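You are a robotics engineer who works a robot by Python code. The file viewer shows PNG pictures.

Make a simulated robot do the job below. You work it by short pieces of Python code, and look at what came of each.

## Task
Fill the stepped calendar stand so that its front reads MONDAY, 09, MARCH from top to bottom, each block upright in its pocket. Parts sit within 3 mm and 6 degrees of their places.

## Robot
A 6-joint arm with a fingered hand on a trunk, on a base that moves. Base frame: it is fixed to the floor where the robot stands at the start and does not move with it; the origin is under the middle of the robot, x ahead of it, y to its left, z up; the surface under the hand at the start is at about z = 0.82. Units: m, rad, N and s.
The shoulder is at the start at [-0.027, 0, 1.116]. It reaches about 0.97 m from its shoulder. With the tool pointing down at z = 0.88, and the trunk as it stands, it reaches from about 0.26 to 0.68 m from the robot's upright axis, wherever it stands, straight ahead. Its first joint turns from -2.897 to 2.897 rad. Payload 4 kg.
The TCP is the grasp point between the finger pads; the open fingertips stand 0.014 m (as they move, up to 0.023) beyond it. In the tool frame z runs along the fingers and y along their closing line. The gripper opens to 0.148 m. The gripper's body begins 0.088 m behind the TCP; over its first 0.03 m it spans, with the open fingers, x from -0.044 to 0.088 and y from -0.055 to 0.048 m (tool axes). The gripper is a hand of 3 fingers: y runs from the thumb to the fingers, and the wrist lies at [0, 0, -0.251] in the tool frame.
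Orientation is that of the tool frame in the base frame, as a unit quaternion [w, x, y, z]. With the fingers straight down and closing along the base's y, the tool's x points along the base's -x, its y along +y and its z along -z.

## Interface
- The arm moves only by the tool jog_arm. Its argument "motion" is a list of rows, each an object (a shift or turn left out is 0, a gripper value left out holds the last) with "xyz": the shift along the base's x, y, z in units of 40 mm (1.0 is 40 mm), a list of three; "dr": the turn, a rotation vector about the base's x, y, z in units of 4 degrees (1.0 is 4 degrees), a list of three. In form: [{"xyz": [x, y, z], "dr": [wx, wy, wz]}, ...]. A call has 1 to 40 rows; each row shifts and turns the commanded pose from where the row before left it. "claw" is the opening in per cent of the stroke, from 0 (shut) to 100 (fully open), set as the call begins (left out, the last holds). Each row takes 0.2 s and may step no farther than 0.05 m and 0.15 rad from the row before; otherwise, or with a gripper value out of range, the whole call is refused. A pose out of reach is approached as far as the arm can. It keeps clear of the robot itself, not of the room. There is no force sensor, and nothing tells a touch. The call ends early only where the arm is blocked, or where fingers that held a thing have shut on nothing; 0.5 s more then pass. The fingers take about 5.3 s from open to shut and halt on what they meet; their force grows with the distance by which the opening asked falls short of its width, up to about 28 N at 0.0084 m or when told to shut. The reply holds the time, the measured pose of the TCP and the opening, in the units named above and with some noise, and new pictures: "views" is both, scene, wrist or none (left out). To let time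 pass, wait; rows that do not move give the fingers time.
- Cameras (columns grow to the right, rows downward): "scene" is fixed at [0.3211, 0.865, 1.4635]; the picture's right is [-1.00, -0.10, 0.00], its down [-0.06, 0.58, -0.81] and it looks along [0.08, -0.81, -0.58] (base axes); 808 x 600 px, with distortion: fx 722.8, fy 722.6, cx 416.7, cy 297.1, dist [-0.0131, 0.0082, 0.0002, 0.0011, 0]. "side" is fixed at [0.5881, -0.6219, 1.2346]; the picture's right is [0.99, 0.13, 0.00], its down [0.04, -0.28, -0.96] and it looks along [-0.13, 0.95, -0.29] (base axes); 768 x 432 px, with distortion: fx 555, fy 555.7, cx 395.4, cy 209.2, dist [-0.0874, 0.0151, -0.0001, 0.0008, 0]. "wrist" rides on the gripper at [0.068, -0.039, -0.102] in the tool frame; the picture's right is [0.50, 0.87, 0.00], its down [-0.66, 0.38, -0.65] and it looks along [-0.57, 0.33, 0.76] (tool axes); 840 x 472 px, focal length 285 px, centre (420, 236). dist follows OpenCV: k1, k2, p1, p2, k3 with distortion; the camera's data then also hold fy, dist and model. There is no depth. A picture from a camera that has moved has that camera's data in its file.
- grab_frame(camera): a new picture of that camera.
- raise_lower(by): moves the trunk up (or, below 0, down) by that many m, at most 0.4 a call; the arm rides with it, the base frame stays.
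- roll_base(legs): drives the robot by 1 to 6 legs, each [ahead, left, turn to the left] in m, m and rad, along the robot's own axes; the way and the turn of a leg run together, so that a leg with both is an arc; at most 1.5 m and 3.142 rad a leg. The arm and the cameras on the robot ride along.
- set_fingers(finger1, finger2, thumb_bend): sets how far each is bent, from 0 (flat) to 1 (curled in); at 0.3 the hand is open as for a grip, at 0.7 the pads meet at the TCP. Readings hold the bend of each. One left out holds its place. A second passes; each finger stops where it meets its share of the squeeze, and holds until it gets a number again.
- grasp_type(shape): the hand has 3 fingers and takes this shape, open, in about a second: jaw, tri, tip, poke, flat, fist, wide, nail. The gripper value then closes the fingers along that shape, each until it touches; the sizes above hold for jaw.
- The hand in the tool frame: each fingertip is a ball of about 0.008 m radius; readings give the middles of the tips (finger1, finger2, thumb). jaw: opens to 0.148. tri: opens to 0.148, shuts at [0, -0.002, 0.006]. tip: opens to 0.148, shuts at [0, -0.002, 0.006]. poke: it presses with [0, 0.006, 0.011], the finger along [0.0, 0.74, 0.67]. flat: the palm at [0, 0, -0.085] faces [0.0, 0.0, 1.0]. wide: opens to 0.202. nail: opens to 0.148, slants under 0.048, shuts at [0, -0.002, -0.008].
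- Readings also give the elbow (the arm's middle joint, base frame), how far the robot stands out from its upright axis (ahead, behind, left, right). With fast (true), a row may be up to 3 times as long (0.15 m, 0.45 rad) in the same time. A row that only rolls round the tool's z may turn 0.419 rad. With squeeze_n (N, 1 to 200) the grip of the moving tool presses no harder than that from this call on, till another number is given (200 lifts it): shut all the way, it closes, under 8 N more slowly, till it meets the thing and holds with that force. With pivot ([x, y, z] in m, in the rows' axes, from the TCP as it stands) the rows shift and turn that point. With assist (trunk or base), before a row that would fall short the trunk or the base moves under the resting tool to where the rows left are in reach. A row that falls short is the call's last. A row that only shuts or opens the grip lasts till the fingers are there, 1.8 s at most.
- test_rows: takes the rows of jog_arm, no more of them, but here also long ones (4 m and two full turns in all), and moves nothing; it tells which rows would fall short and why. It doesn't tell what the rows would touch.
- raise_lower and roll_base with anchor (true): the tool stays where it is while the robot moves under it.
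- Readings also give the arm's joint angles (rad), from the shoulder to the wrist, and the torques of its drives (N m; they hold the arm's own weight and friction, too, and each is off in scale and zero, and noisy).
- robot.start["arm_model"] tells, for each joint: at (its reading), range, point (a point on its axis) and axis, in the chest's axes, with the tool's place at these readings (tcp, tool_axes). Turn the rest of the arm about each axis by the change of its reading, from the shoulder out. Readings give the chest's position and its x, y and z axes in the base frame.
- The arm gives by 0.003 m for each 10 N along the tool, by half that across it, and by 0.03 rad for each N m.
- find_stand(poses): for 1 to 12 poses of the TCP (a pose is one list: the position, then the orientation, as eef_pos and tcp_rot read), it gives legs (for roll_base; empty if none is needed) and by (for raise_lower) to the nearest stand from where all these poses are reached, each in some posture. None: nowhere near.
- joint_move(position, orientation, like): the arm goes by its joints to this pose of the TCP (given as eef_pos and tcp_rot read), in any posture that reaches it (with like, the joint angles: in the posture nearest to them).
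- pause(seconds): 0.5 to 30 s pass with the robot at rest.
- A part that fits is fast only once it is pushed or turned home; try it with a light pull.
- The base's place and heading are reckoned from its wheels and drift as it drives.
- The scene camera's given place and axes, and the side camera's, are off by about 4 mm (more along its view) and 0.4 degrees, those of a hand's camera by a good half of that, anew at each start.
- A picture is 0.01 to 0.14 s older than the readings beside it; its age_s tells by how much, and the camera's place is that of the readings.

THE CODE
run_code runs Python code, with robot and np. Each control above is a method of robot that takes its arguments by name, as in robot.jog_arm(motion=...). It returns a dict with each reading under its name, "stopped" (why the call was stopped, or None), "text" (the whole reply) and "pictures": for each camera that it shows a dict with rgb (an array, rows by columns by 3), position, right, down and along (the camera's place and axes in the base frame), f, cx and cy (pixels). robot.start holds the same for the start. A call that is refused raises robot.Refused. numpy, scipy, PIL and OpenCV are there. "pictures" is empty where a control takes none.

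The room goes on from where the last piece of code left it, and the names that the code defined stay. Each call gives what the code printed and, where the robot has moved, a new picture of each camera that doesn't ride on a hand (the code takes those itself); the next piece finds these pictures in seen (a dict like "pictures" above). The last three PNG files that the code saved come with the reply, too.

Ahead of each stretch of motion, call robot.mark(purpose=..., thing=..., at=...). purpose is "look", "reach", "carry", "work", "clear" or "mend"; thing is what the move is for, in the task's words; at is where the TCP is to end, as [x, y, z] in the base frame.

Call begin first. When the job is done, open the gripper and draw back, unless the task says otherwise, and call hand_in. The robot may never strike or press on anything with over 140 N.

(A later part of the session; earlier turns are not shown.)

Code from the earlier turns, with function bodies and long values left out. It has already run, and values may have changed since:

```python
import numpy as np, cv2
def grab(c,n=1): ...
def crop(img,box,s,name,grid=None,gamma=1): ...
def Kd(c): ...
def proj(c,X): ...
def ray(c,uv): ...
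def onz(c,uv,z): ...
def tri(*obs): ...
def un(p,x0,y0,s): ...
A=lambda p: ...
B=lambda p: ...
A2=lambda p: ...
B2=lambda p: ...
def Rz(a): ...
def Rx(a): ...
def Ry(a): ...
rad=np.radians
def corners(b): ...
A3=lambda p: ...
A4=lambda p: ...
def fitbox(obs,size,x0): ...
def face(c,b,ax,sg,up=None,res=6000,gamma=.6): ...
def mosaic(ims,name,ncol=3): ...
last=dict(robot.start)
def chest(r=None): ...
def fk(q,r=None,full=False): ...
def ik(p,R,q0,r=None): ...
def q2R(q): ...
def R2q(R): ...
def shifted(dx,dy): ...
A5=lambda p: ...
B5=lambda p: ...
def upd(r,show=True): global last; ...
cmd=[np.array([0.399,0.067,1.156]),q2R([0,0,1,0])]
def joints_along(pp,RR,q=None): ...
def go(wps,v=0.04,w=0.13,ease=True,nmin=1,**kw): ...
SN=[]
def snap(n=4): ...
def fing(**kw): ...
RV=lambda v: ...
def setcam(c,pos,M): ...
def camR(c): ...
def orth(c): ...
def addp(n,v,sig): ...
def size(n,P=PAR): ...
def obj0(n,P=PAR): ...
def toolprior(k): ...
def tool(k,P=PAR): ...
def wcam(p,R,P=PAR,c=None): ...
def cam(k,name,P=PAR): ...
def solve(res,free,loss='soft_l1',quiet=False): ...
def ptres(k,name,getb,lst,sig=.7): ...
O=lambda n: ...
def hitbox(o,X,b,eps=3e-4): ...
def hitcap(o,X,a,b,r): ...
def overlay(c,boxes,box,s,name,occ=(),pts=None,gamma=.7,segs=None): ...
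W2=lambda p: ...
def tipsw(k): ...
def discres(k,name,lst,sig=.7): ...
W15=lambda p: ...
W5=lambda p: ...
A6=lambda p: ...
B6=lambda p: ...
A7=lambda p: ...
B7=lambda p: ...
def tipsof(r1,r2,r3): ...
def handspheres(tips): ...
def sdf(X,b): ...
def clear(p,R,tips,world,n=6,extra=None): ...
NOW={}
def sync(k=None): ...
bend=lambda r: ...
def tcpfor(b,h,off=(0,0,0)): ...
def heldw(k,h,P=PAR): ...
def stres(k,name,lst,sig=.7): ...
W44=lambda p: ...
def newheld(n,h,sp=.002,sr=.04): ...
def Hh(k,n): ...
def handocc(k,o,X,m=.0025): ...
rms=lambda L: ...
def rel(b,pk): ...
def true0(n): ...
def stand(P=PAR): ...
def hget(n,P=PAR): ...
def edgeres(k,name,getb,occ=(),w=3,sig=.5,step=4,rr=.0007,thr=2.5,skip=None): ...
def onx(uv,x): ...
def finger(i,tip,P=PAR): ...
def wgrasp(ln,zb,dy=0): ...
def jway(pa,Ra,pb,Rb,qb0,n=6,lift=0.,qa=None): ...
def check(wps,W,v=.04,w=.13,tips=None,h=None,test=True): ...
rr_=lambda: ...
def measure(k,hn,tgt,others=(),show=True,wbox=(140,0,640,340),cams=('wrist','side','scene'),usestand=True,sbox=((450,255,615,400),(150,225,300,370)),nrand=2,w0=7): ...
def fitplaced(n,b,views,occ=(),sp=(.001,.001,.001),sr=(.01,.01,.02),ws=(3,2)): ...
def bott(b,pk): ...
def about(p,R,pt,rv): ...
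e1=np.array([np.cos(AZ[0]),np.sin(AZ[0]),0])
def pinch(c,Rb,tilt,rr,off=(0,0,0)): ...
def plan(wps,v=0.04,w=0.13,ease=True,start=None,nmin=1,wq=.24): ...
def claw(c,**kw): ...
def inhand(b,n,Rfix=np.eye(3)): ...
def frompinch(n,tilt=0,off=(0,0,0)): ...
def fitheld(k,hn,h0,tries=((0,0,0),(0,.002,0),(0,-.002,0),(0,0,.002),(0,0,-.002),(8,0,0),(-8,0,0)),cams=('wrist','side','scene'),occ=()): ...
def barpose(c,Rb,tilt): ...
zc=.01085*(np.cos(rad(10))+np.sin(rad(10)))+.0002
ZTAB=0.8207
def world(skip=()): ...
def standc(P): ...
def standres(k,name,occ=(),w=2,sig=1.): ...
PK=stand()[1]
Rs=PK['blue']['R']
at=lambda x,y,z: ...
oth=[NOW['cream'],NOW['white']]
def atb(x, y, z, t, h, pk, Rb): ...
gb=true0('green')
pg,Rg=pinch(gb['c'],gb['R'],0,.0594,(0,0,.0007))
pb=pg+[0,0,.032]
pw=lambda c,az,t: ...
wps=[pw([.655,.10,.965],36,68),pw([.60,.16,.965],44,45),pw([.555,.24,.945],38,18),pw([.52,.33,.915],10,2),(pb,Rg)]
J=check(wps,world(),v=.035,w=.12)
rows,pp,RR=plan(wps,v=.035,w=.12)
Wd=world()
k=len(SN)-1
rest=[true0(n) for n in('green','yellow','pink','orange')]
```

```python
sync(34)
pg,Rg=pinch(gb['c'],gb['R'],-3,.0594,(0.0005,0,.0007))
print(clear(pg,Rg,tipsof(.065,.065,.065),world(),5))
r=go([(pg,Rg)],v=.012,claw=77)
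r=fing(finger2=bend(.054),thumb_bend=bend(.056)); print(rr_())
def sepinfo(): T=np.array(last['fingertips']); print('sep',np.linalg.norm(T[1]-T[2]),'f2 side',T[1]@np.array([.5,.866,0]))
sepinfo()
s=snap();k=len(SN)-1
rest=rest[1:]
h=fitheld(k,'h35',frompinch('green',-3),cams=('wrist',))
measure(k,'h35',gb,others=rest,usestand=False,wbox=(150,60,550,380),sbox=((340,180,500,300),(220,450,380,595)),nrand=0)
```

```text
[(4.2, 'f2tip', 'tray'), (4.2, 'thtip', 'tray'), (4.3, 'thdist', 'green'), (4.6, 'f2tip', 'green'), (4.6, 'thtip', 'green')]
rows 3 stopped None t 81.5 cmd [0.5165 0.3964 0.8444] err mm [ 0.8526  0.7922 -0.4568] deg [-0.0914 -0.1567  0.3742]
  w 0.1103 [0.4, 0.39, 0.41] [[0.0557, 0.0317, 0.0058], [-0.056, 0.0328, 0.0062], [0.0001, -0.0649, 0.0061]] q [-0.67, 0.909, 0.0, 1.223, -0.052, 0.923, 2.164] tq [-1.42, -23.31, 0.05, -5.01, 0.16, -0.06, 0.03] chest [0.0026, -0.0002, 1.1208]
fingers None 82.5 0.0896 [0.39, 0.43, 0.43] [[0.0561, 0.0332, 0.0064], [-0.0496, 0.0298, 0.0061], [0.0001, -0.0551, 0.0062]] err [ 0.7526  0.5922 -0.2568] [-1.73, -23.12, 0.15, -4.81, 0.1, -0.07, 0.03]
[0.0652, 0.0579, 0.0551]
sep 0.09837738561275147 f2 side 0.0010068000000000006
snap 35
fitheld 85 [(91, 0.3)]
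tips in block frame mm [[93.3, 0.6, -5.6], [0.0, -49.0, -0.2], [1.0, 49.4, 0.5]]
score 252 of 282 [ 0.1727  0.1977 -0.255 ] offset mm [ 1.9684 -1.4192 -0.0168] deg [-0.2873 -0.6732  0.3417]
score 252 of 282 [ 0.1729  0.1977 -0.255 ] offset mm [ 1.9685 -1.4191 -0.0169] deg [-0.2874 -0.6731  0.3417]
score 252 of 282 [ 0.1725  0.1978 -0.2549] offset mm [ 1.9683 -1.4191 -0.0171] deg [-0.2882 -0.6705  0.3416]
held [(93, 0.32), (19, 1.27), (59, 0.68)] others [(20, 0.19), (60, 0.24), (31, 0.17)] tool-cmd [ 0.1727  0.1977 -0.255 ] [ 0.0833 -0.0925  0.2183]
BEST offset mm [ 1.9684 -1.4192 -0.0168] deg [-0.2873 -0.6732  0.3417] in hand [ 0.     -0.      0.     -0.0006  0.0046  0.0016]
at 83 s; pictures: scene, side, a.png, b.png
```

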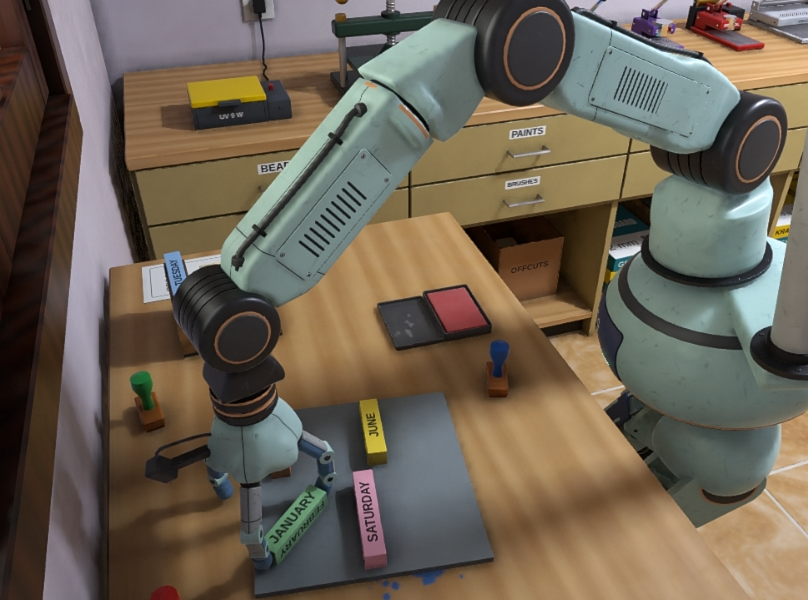

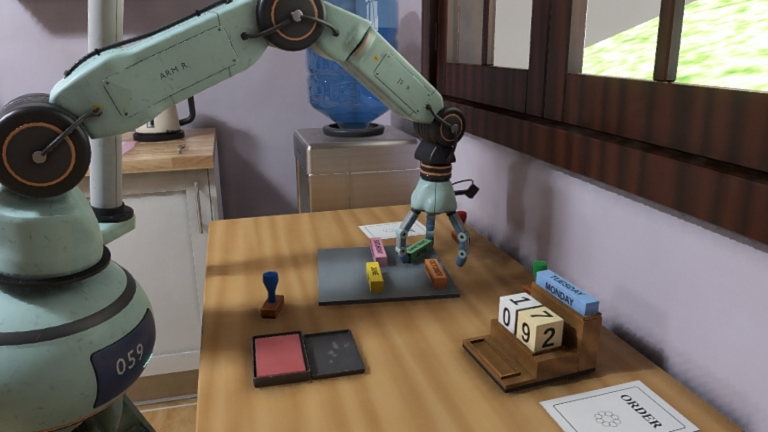

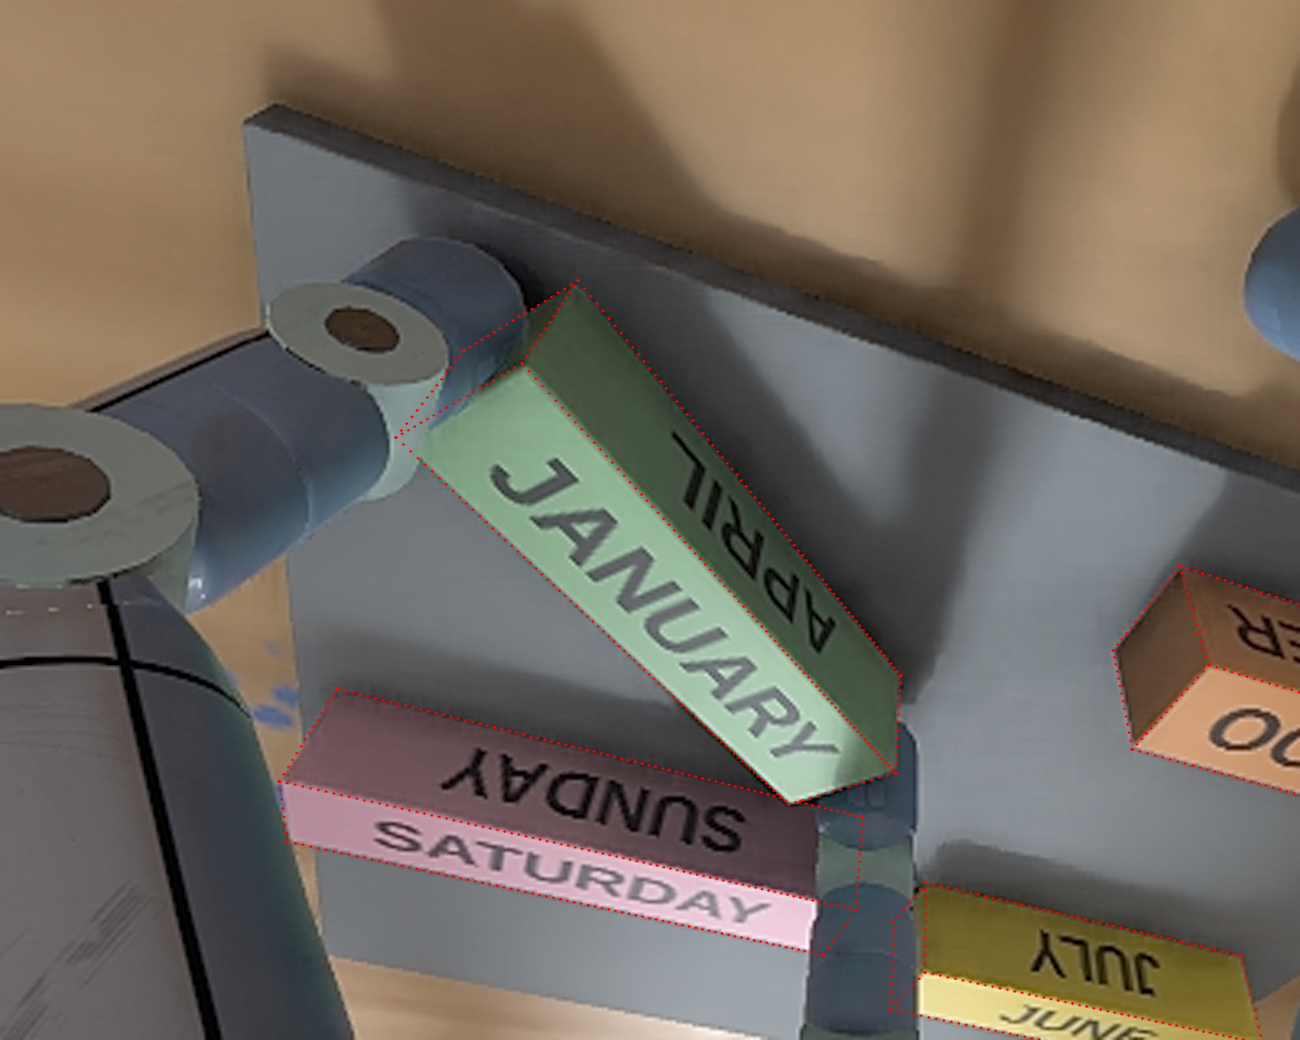

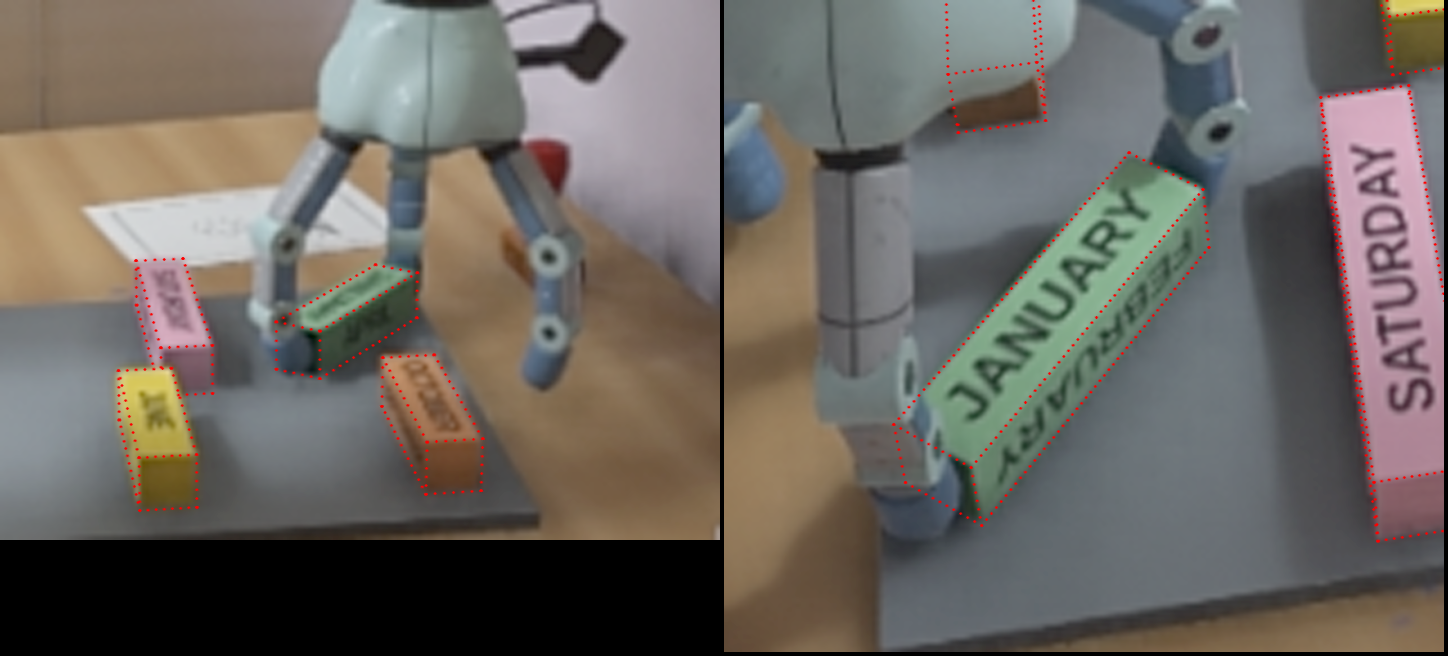

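```python
sync(35); h=hget('h35')
CI=np.array([.542,.145,ZTAB]); RI=Rz(rad(47))
p1,R1=tcpfor(barpose(CI+[0,0,zc],RI,80),h); Wd=world(['green'])
print(clear(p1,R1,tipsof(.065,.065,.065),Wd,12))
wps=[(cmd[0]+[0,0,.03],cmd[1]),tcpfor(barpose([.495,.35,.905],Rz(rad(10)),5),h),tcpfor(barpose([.505,.27,.92],Rz(rad(45)),20),h),tcpfor(barpose([.52,.20,.91],Rz(rad(55)),45),h),tcpfor(barpose([.536,.158,.88],Rz(rad(50)),68),h),(p1+[0,0,.014],R1)]
J=check(wps,Wd,h=h,v=.032,w=.115);print(J[::3])
rows,pp,RR=plan(wps,v=.032,w=.115)
assert J[:,-1].max()<1e-4 and np.abs(J[:,3]).max()<2.8 and min(clear(p,R,last['fingertips'],Wd,1)[0][0] for p,R in zip(pp[1:],RR[1:]))>8
robot.mark(purpose='carry',thing='MARCH block',at=p1.round(4).tolist())
r=go(wps,v=.032,w=.115)
s=snap();k=len(SN)-1
h=fitheld(k,'h36',hget('h35'),cams=('wrist',))
oth=[NOW[n] for n in('cream','white','blue')]
tg=dict(barpose(CI+[0,0,.01085],RI,90),s=size('green'))
measure(k,'h36',tg,others=oth+rest,wbox=(0,0,840,472),sbox=((330,240,490,380),(250,290,410,430)),nrand=1)
crop(s['scene']['rgb'],(275,325,355,395),10,'c.png',gamma=.5)
```

```text
[(0.6, 'f2tip', 'table'), (0.7, 'f2dist', 'table'), (1.0, 'thtip', 'table'), (2.4, 'thdist', 'table'), (2.6, 'f2mid', 'table'), (5.1, 'thmid', 'table'), (9.5, 'f2prox', 'table'), (9.5, 'thprox', 'table'), (10.0, 'f2dist', 's1'), (10.1, 'body', 'pad'), (11.8, 'f2mid', 's1'), (16.3, 'body', 'table')]
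rows 27 max dq [0.067  0.1074 0.0852 0.2186 0.1813 0.2489 0.    ] end [ 0.09    0.8706  2.216   2.2372  1.3956 -2.152   0.    ] ikerr 2.6030396465125272e-08
[0.1, 19.2, 35.1, 35.5, 35.4, 39.0, 42.8, 47.2, 50.8, 54.0, 56.3, 57.2, 58.8, 57.4, 57.9, 58.3, 58.8, 59.4, 58.4, 57.3, 56.0, 56.5, 58.7, 54.7, 49.0, 36.5, 22.1, 14.2] (0.1, 'held', 'tray')
every row is in reach
fingertips at the last pose, as now bent (base frame): [[0.555, 0.161, 0.937], [0.578, 0.112, 0.847], [0.505, 0.178, 0.847]]
[[-0.6689  0.9059  1.2306 -0.0514  0.9171  2.1645  0.    ]
 [-0.6743  0.8157  1.2605 -0.0732  0.967   1.9949  0.    ]
 [-0.6462  0.7303  1.3705 -0.1083  0.9119  1.6394  0.    ]
 [-0.6027  0.5928  1.5923 -0.1144  0.7005  1.2798  0.    ]
 [-0.512   0.4746  1.8033  0.0303  0.4734  0.7518  0.    ]
 [-0.4062  0.4105  1.9786  0.6175  0.2678  0.0201  0.    ]
 [-0.3275  0.3942  2.0607  1.2683  0.274  -0.7246  0.    ]
 [-0.1814  0.4102  2.1607  1.8279  0.4945 -1.4561  0.    ]
 [ 0.0096  0.6009  2.2602  2.1775  0.9997 -1.9602  0.    ]
 [ 0.09    0.8706  2.216   2.2372  1.3956 -2.152   0.    ]]
rows 27 stopped None t 88.4 cmd [0.5412 0.1464 0.8765] err mm [-2.443  -0.0524 -2.5738] deg [ 0.066  -0.1676  0.3098]
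  w 0.0892 [0.39, 0.43, 0.43] [[0.0559, 0.0316, 0.0062], [-0.0511, 0.0302, 0.0065], [0.0001, -0.0551, 0.0062]] q [0.091, 0.874, 0.0, 2.215, 2.232, 1.4, -2.157] tq [0.26, -18.59, 0.33, 0.17, -0.06, 0.97, 0.11] chest [0.0025, -0.0002, 1.1208]
snap 36
fitheld 89 [(96, 0.4)]
tips in block frame mm [[93.1, 4.6, -2.5], [1.3, -50.3, -0.8], [0.2, 49.2, 0.1]]
score 229 of 266 [-1.5211  0.6481 -1.7817] offset mm [13.3416  1.6047  0.7635] deg [-0.0025 11.9857 -1.5262]
score 228 of 266 [-1.5281  0.6367 -1.7664] offset mm [13.3437  1.5966  0.7699] deg [-0.0116 11.9969 -1.5228]
score 229 of 267 [-1.5255  0.6613 -1.784 ] offset mm [13.3415  1.6042  0.7609] deg [ 0.0172 11.982  -1.5388]
score 229 of 267 [-1.526   0.6612 -1.7838] offset mm [13.3415  1.6042  0.761 ] deg [ 0.0172 11.9805 -1.5387]
held [(95, 0.28), (29, 0.87), (45, 0.34)] others [(4, 0.28), (27, 0.56), (8, 0.42), (0, 0), (0, 0), (25, 0.47)] tool-cmd [-1.526   0.6612 -1.7838] [ 0.1083 -0.1842  0.2801]
BEST offset mm [13.3415  1.6042  0.761 ] deg [ 0.0172 11.9805 -1.5387] in hand [-0.0002  0.      0.0002 -0.0019 -0.0012 -0.0012]
at 88 s; pictures: scene, side, a.png, b.png, c.png
```

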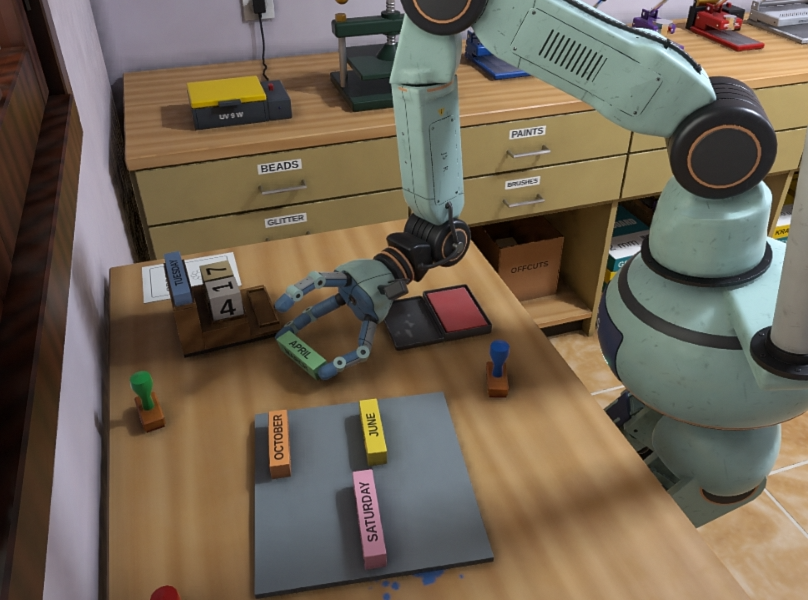

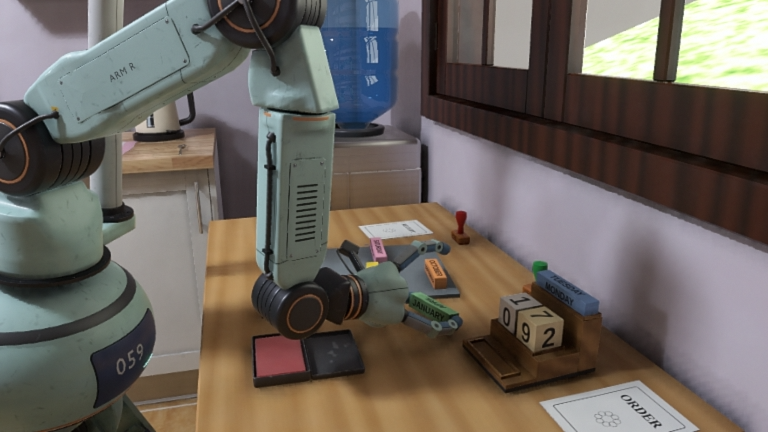

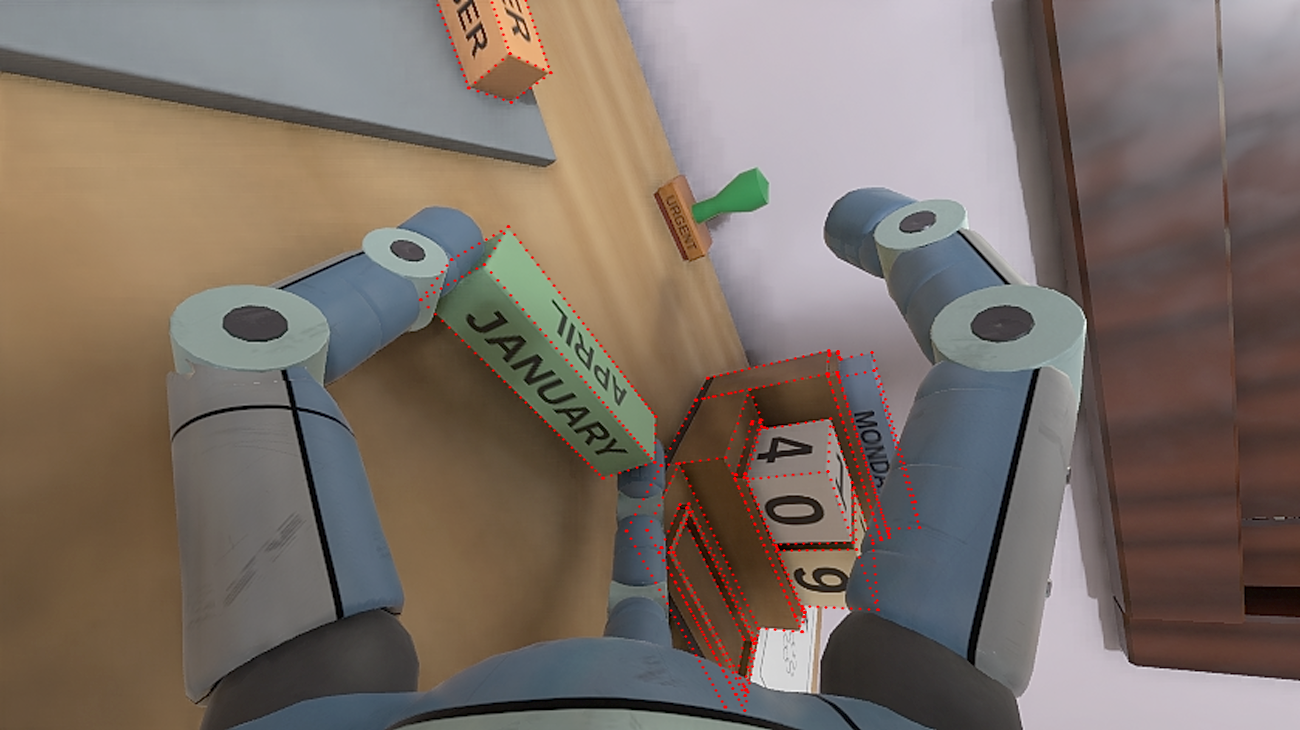

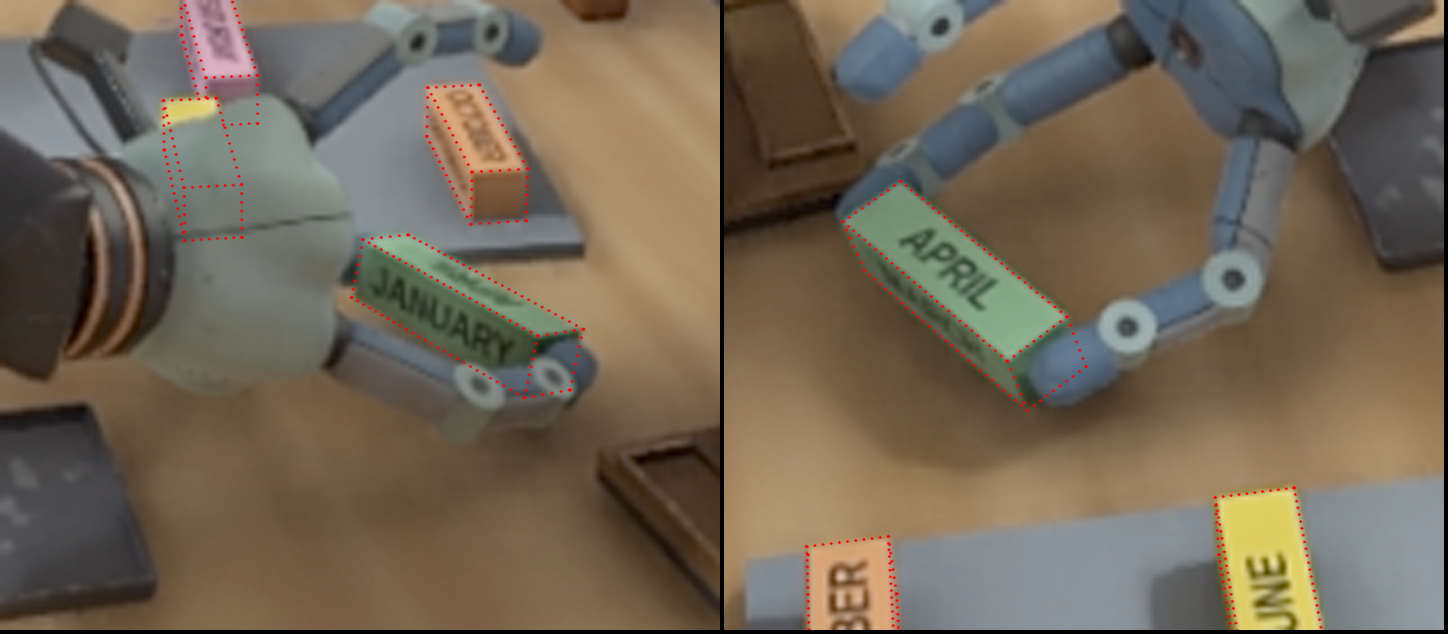

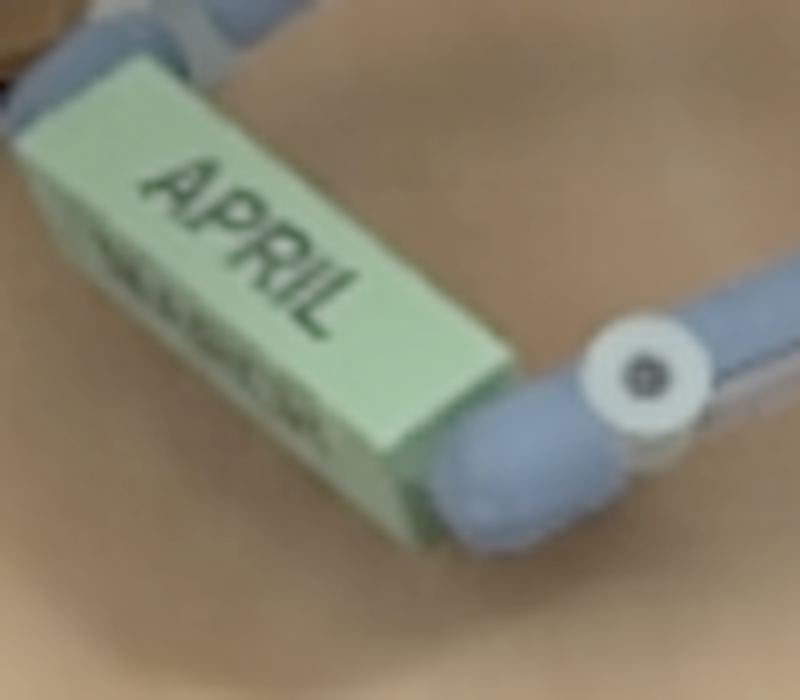

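```python
sync(36); h=hget('h36')
zc=.01085*(np.cos(rad(8))+np.sin(rad(8)))+.0003
p1,R1=tcpfor(barpose(CI+[0,0,zc],RI,82),h)
cl=clear(p1,R1,last['fingertips'],world(['green']),7);print(cl); assert cl[0][0]>1.5
r=go([(p1,R1)],v=.005)
robot.mark(purpose='clear',thing='MARCH block',at=(p1+[0,0,.006]).round(4).tolist())
r=go([(p1+[0,0,.006],R1)],v=.0015,ease=False,claw=82)
s=snap();k=len(SN)-1
gi=dict(c=CI+RI@[-.0015,0,.01085],R=RI,s=size('green'))
gi=fitplaced('green',gi,[(k,'scene'),(k,'side')],sp=(.003,.002,.0005),sr=(.003,.003,.04),ws=(4,3,2)); NOW['green']=gi
overlay(cam(k,'wrist'),[gi],(150,60,550,380),2.2,'a.png',pts=tipsw(k))
mosaic([overlay(cam(k,'side'),[gi],(350,250,500,380),4.5,None,pts=tipsw(k)),overlay(cam(k,'scene'),[gi],(250,290,400,420),4.5,None,pts=tipsw(k)),face(cam(k,'scene'),gi,0,1)],'b.png',2)
wps=[pinch(gi['c'],gi['R'],t,.0594,(0,0,z)) for t,z in((72,.014),(60,.016),(45,.016),(30,.016),(15,.014),(0,.011))]
J=check(wps,world(),v=.03,w=.11)
```

```text
[(1.7, 'body', 'pad'), (3.9, 'f2dist', 'table'), (4.2, 'f2mid', 'table'), (4.7, 'thprox', 'table'), (4.9, 'thdist', 'table'), (4.9, 'thtip', 'table'), (5.1, 'thmid', 'table')]
rows 3 stopped None t 89.4 cmd [0.5394 0.1455 0.863 ] err mm [1.5861 0.2958 0.4212] deg [-0.1364  0.0713  0.0933]
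  w 0.0892 [0.39, 0.43, 0.43] [[0.0559, 0.0316, 0.0062], [-0.0511, 0.0302, 0.0065], [0.0001, -0.0551, 0.0062]] q [0.099, 0.956, 0.0, 2.176, 2.227, 1.494, -2.218] tq [0.19, -18.1, 0.18, 0.31, -0.03, 1.12, 0.07] chest [0.0026, -0.0002, 1.1208]
rows 4 stopped None t 90.6 cmd [0.5394 0.1455 0.869 ] err mm [ 1.4861 -1.5042  0.2212] deg [-0.0733  0.1549 -0.0298]
  w 0.1214 [0.37, 0.37, 0.37] [[0.06, 0.0351, 0.006], [-0.0602, 0.0333, 0.0054], [0.0001, -0.069, 0.0059]] q [0.103, 0.941, 0.0, 2.187, 2.224, 1.489, -2.211] tq [0.41, -18.06, 0.11, 0.02, -0.06, 0.99, 0.11] chest [0.0025, -0.0002, 1.1208]
snap 37
green [(46, 0.31), (23, 0.71)] offset mm [ 1.2103 -1.3294 -0.384 ] deg [-0.0137  0.0063 -0.2777]
rows 17 max dq [0.0395 0.0893 0.0955 0.2472 0.1728 0.2558 0.    ] end [-0.3036  0.705   1.6001 -0.0654  0.7028  0.5828  0.    ] ikerr 6.343791092876538e-09
[3.8, 6.6, 7.3, 7.9, 8.0, 8.0, 8.1, 8.2, 8.2, 8.2, 8.2, 8.2, 8.2, 8.1, 8.1, 8.0, 7.9, 7.9] (3.8, 'thtip', 'table')
every row is in reach
fingertips at the last pose, as now bent (base frame): [[0.612, 0.215, 0.843], [0.584, 0.098, 0.843], [0.497, 0.18, 0.843]]
at 91 s; pictures: scene, side, a.png, b.png
```

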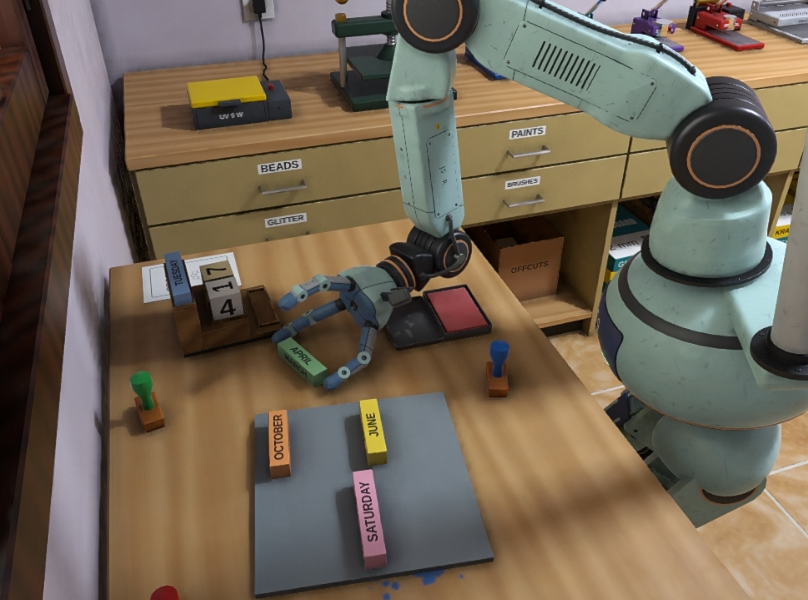

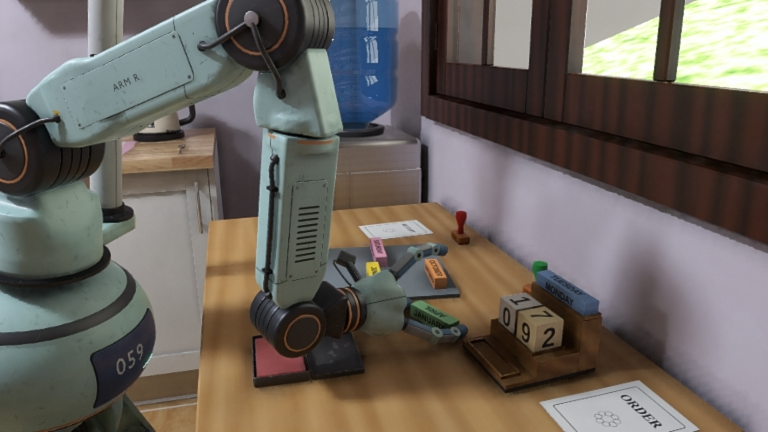

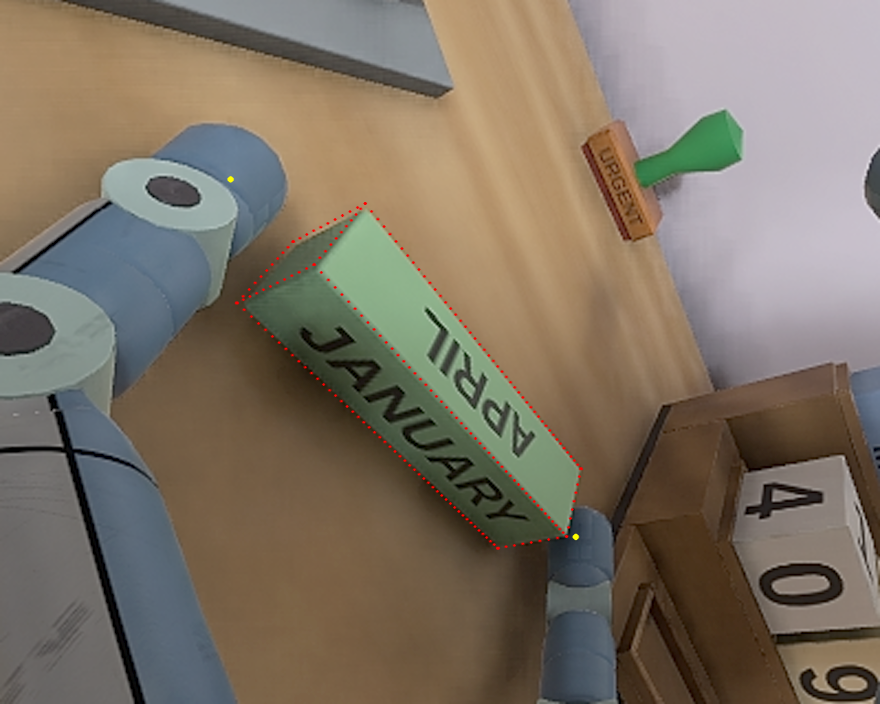

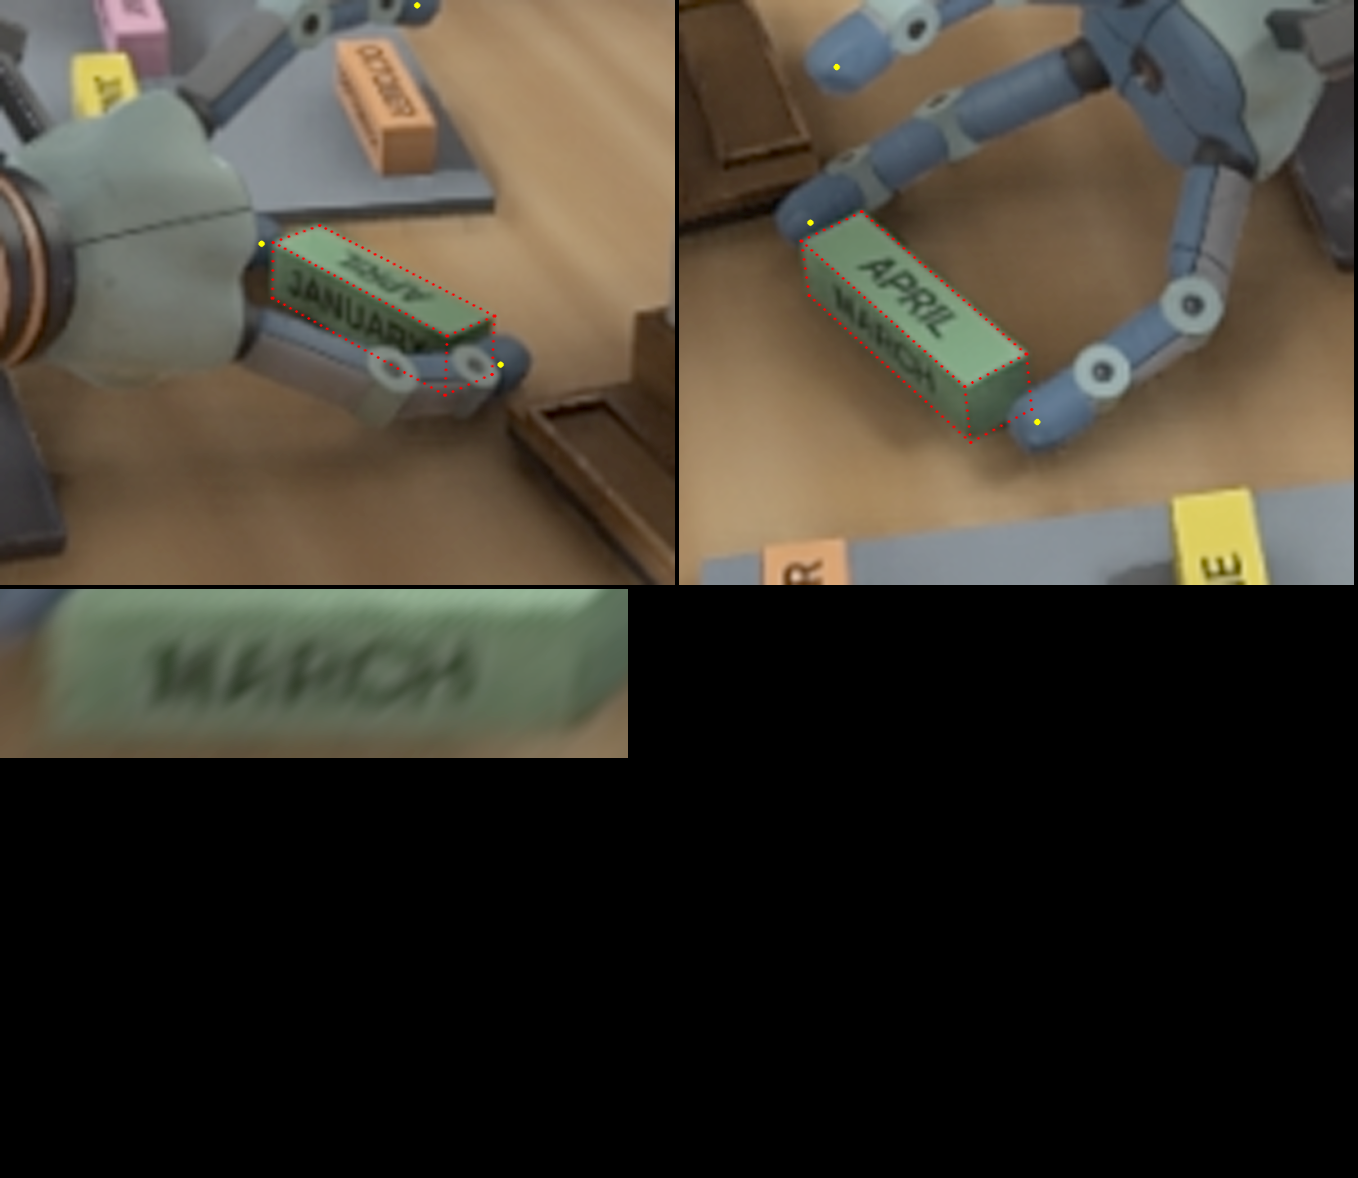

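```python
gi['c'][2]=ZTAB+.01085
measure(37,None,None,others=[gi]+oth+rest,show=False,nrand=0); sync(37)
pg,Rg=pinch(gi['c'],gi['R'],0,.0594,(0,0,.0035))
wps=[pinch(gi['c'],gi['R'],t,.0594,(0,0,z)) for t,z in((72,.014),(60,.016),(45,.016),(30,.016),(15,.012))]+[(pg,Rg)]
robot.mark(purpose='reach',thing='MARCH block',at=pg.round(4).tolist())
r=go(wps,v=.03,w=.11)
s=snap();k=len(SN)-1
measure(k,None,None,others=[gi]+oth+rest,wbox=(100,40,700,400),sbox=((350,240,510,380),(230,280,390,420)),nrand=1)
p,R=tool(k); print('pinch axis middle in bar frame',((p+R@(-e1*.0297+[0,0,.006]))-gi['c'])@gi['R']*1e3)
```

```text
score 157 of 191 [ 0.7338 -0.9541  0.3084]
score 157 of 191 [ 0.7337 -0.9542  0.3084]
score 157 of 191 [ 0.7339 -0.954   0.3082]
held [] others [(81, 0.34), (5, 0.12), (27, 0.54), (13, 0.46), (0, 0), (0, 0), (24, 0.47)] tool-cmd [ 0.7339 -0.954   0.3082] [-0.2118  0.1739 -0.0972]
rows 17 stopped None t 94.4 cmd [0.5631 0.1655 0.841 ] err mm [-0.3341 -0.2065 -0.3468] deg [ 0.0663 -0.2451  0.3647]
  w 0.1214 [0.37, 0.37, 0.37] [[0.06, 0.0351, 0.006], [-0.0602, 0.0333, 0.0054], [0.0001, -0.069, 0.0059]] q [-0.302, 0.714, 0.0, 1.604, -0.066, 0.686, 0.578] tq [-1.25, -20.16, 0.12, -4.17, 0.13, -0.13, 0.12] chest [0.0025, -0.0002, 1.1208]
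snap 38
score 105 of 120 [-0.0986  0.1301  1.1604]
score 105 of 120 [-0.0986  0.1301  1.1605]
score 105 of 120 [-0.0986  0.1301  1.1604]
score 104 of 119 [-0.0974  0.1309  1.1634]
held [] others [(83, 0.23), (0, 0), (0, 0), (4, 0.22), (0, 0), (0, 0), (0, 0)] tool-cmd [-0.0986  0.1301  1.1604] [-0.0177 -0.0905  0.2187]
pinch axis middle in bar frame [0.0324 0.0392 4.6351]
at 94 s; pictures: scene, side, a.png, b.png
```

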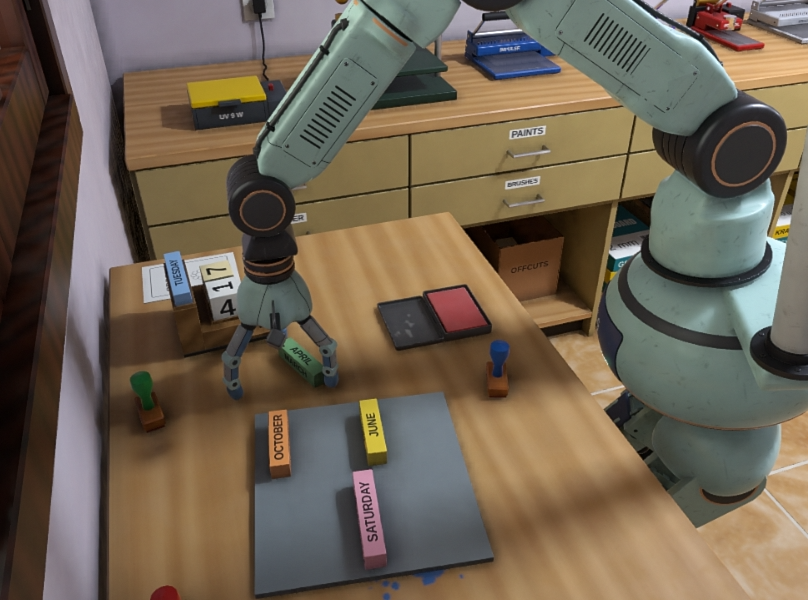

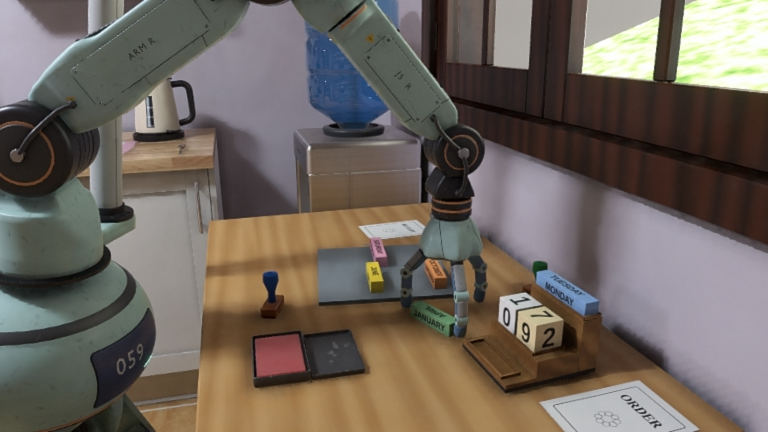

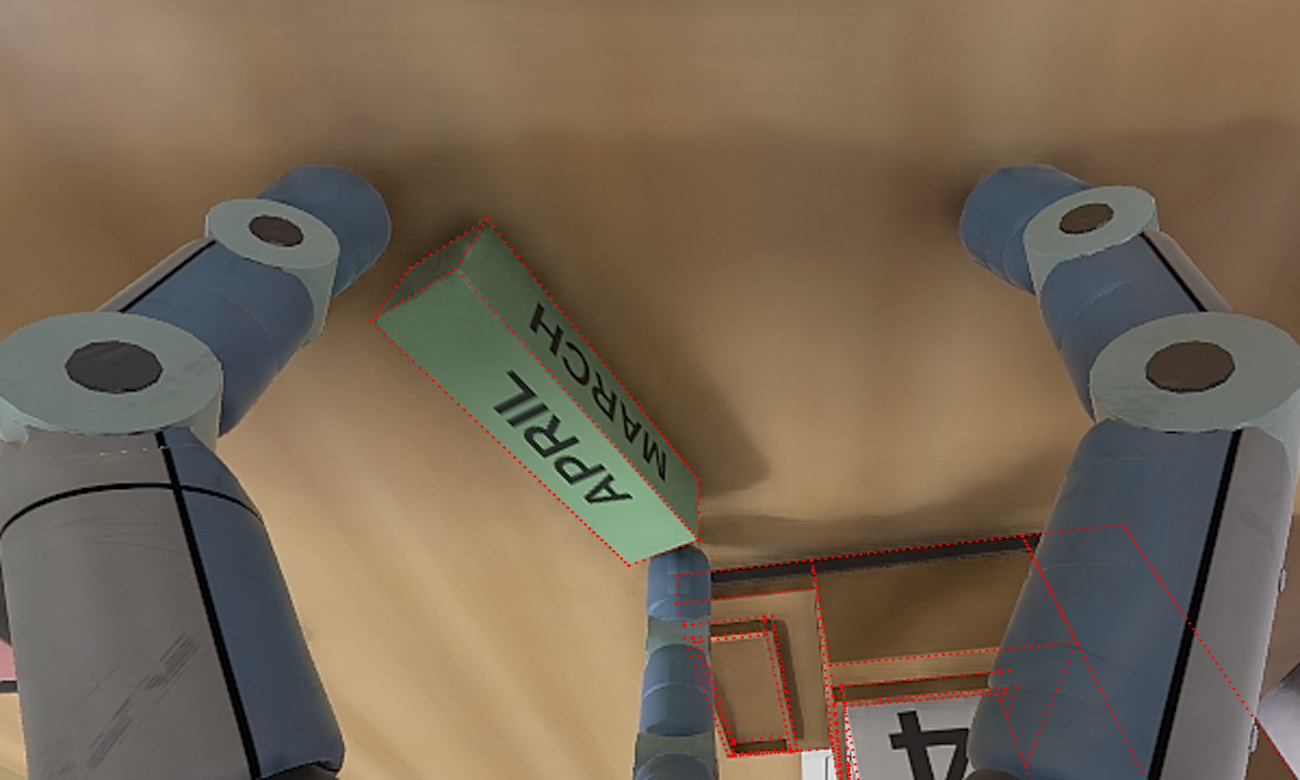

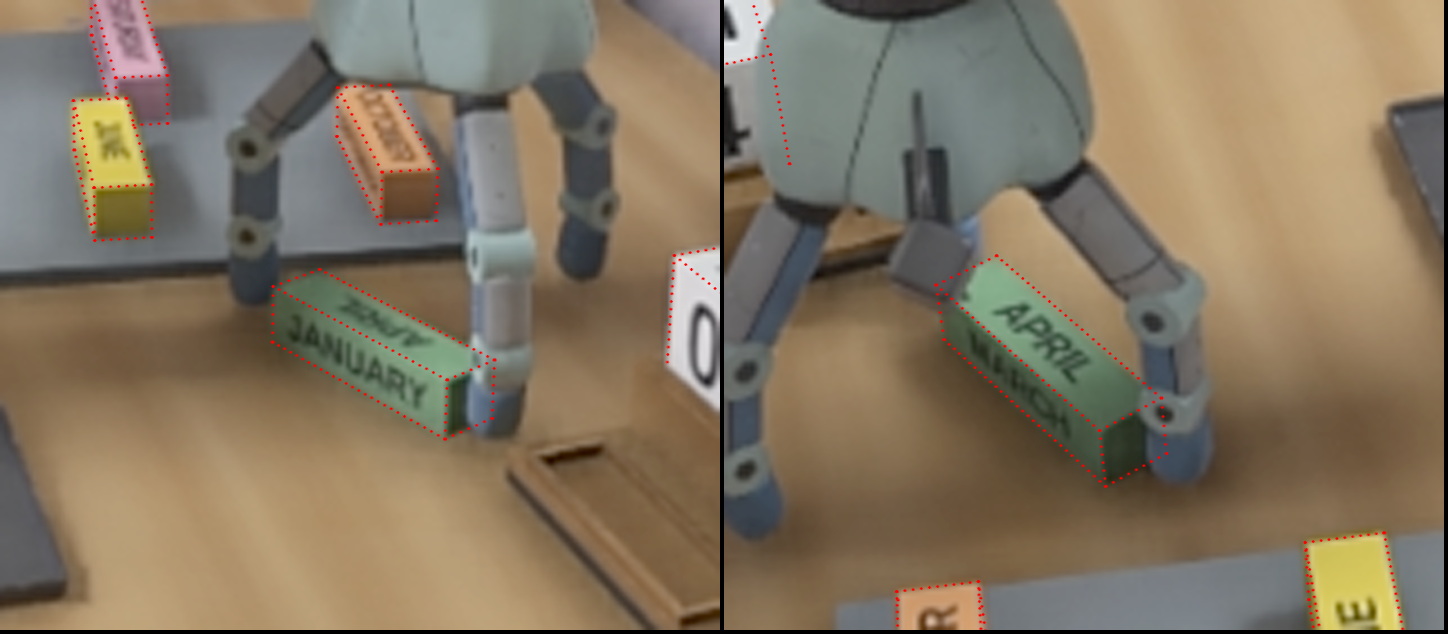

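```python
sync(38)
r=fing(finger2=bend(.054),thumb_bend=bend(.0565)); print(rr_()); sepinfo()
s=snap();k=len(SN)-1
h=fitheld(k,'h39',frompinch('green',0,(0,0,-.0046)),cams=('wrist',))
measure(k,'h39',gi,others=oth,wbox=(150,60,550,380),sbox=((350,240,510,380),(230,280,390,420)),nrand=0)
h=hget('h39'); PKg=dict(PK['green'],R=PK['green']['R']@Rz(np.pi)); Wd=world(['green'])
p1,R1=tcpfor(PKg,h); print(clear(p1,R1,last['fingertips'],Wd,6)); print(clear(p1,R1,tipsof(.069,.066,.064),Wd,6))
hov=dict(PKg,c=PKg['c']+Rs@[-.005,0,.018])
wps=[(cmd[0]+[0,0,.022],cmd[1]),tcpfor(barpose([.555,.125,.88],Rz(rad(95)),0),h),tcpfor(barpose([.585,.07,.885],Rz(rad(165)),0),h),tcpfor(hov,h)]
J=check(wps,Wd,h=h,v=.03,w=.125)
```

```text
fingers None 95.7 0.094 [0.37, 0.43, 0.42] [[0.06, 0.0351, 0.006], [-0.0486, 0.0301, 0.0058], [-0.0003, -0.0569, 0.0058]] err [-0.4355 -0.1366 -1.7072] [-0.81, -20.86, 0.09, -4.21, 0.08, -0.06, 0.07]
[0.0695, 0.0572, 0.0569]
sep 0.09950824086476455 f2 side 0.0017665999999999997
snap 39
fitheld 85 [(96, 0.45)]
tips in block frame mm [[97.0, 0.6, 2.4], [0.7, -49.9, 3.2], [-1.4, 49.6, 3.4]]
score 152 of 197 [-0.2679 -0.3767 -0.532 ] offset mm [ 1.7257 -0.4727  1.1123] deg [-0.159  -0.1474 -0.1402]
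score 152 of 197 [-0.2677 -0.3768 -0.5318] offset mm [ 1.7258 -0.4728  1.1125] deg [-0.1584 -0.1476 -0.1404]
score 152 of 197 [-0.2653 -0.3739 -0.5316] offset mm [ 1.7279 -0.4734  1.1103] deg [-0.1619 -0.1527 -0.14  ]
held [(96, 0.46), (27, 1.02), (32, 0.81)] others [(0, 0), (0, 0), (4, 0.1)] tool-cmd [-0.2653 -0.3739 -0.5316] [-0.1506  0.2558 -0.12  ]
BEST offset mm [ 1.7279 -0.4734  1.1103] deg [-0.1619 -0.1527 -0.14  ] in hand [-0.     -0.      0.     -0.0005 -0.0005 -0.0006]
[(1.5, 'f2tip', 'lowL'), (1.9, 'thtip', 'lowR'), (6.0, 'f2tip', 's1'), (6.3, 'thtip', 's1'), (6.4, 'f2tip', 'lowB'), (6.5, 'thtip', 'lowB')]
[(4.9, 'thtip', 'lowR'), (5.2, 'f2tip', 'lowL'), (5.8, 'f2tip', 's1'), (6.2, 'thtip', 's1'), (6.6, 'f2tip', 'lowB'), (6.6, 'thtip', 'lowB')]
rows 24 max dq [0.021  0.0329 0.0356 0.0061 0.0309 0.1532 0.    ] end [-0.0313  0.6765  1.5582 -0.0058  0.7585 -2.5463  0.    ] ikerr 1.761980062648942e-08
[1.2, 19.0, 29.3, 33.5, 32.8, 32.6, 32.8, 34.0, 33.9, 32.6, 31.6, 30.6, 29.6, 28.5, 27.4, 26.5, 26.2, 26.5, 27.0, 25.5, 22.8, 20.7, 19.9, 15.5, 13.2] (1.2, 'held', 'table')
every row is in reach
fingertips at the last pose, as now bent (base frame): [[0.538, -0.014, 0.865], [0.601, 0.075, 0.865], [0.648, -0.013, 0.866]]
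at 96 s; pictures: scene, side, a.png, b.png
```

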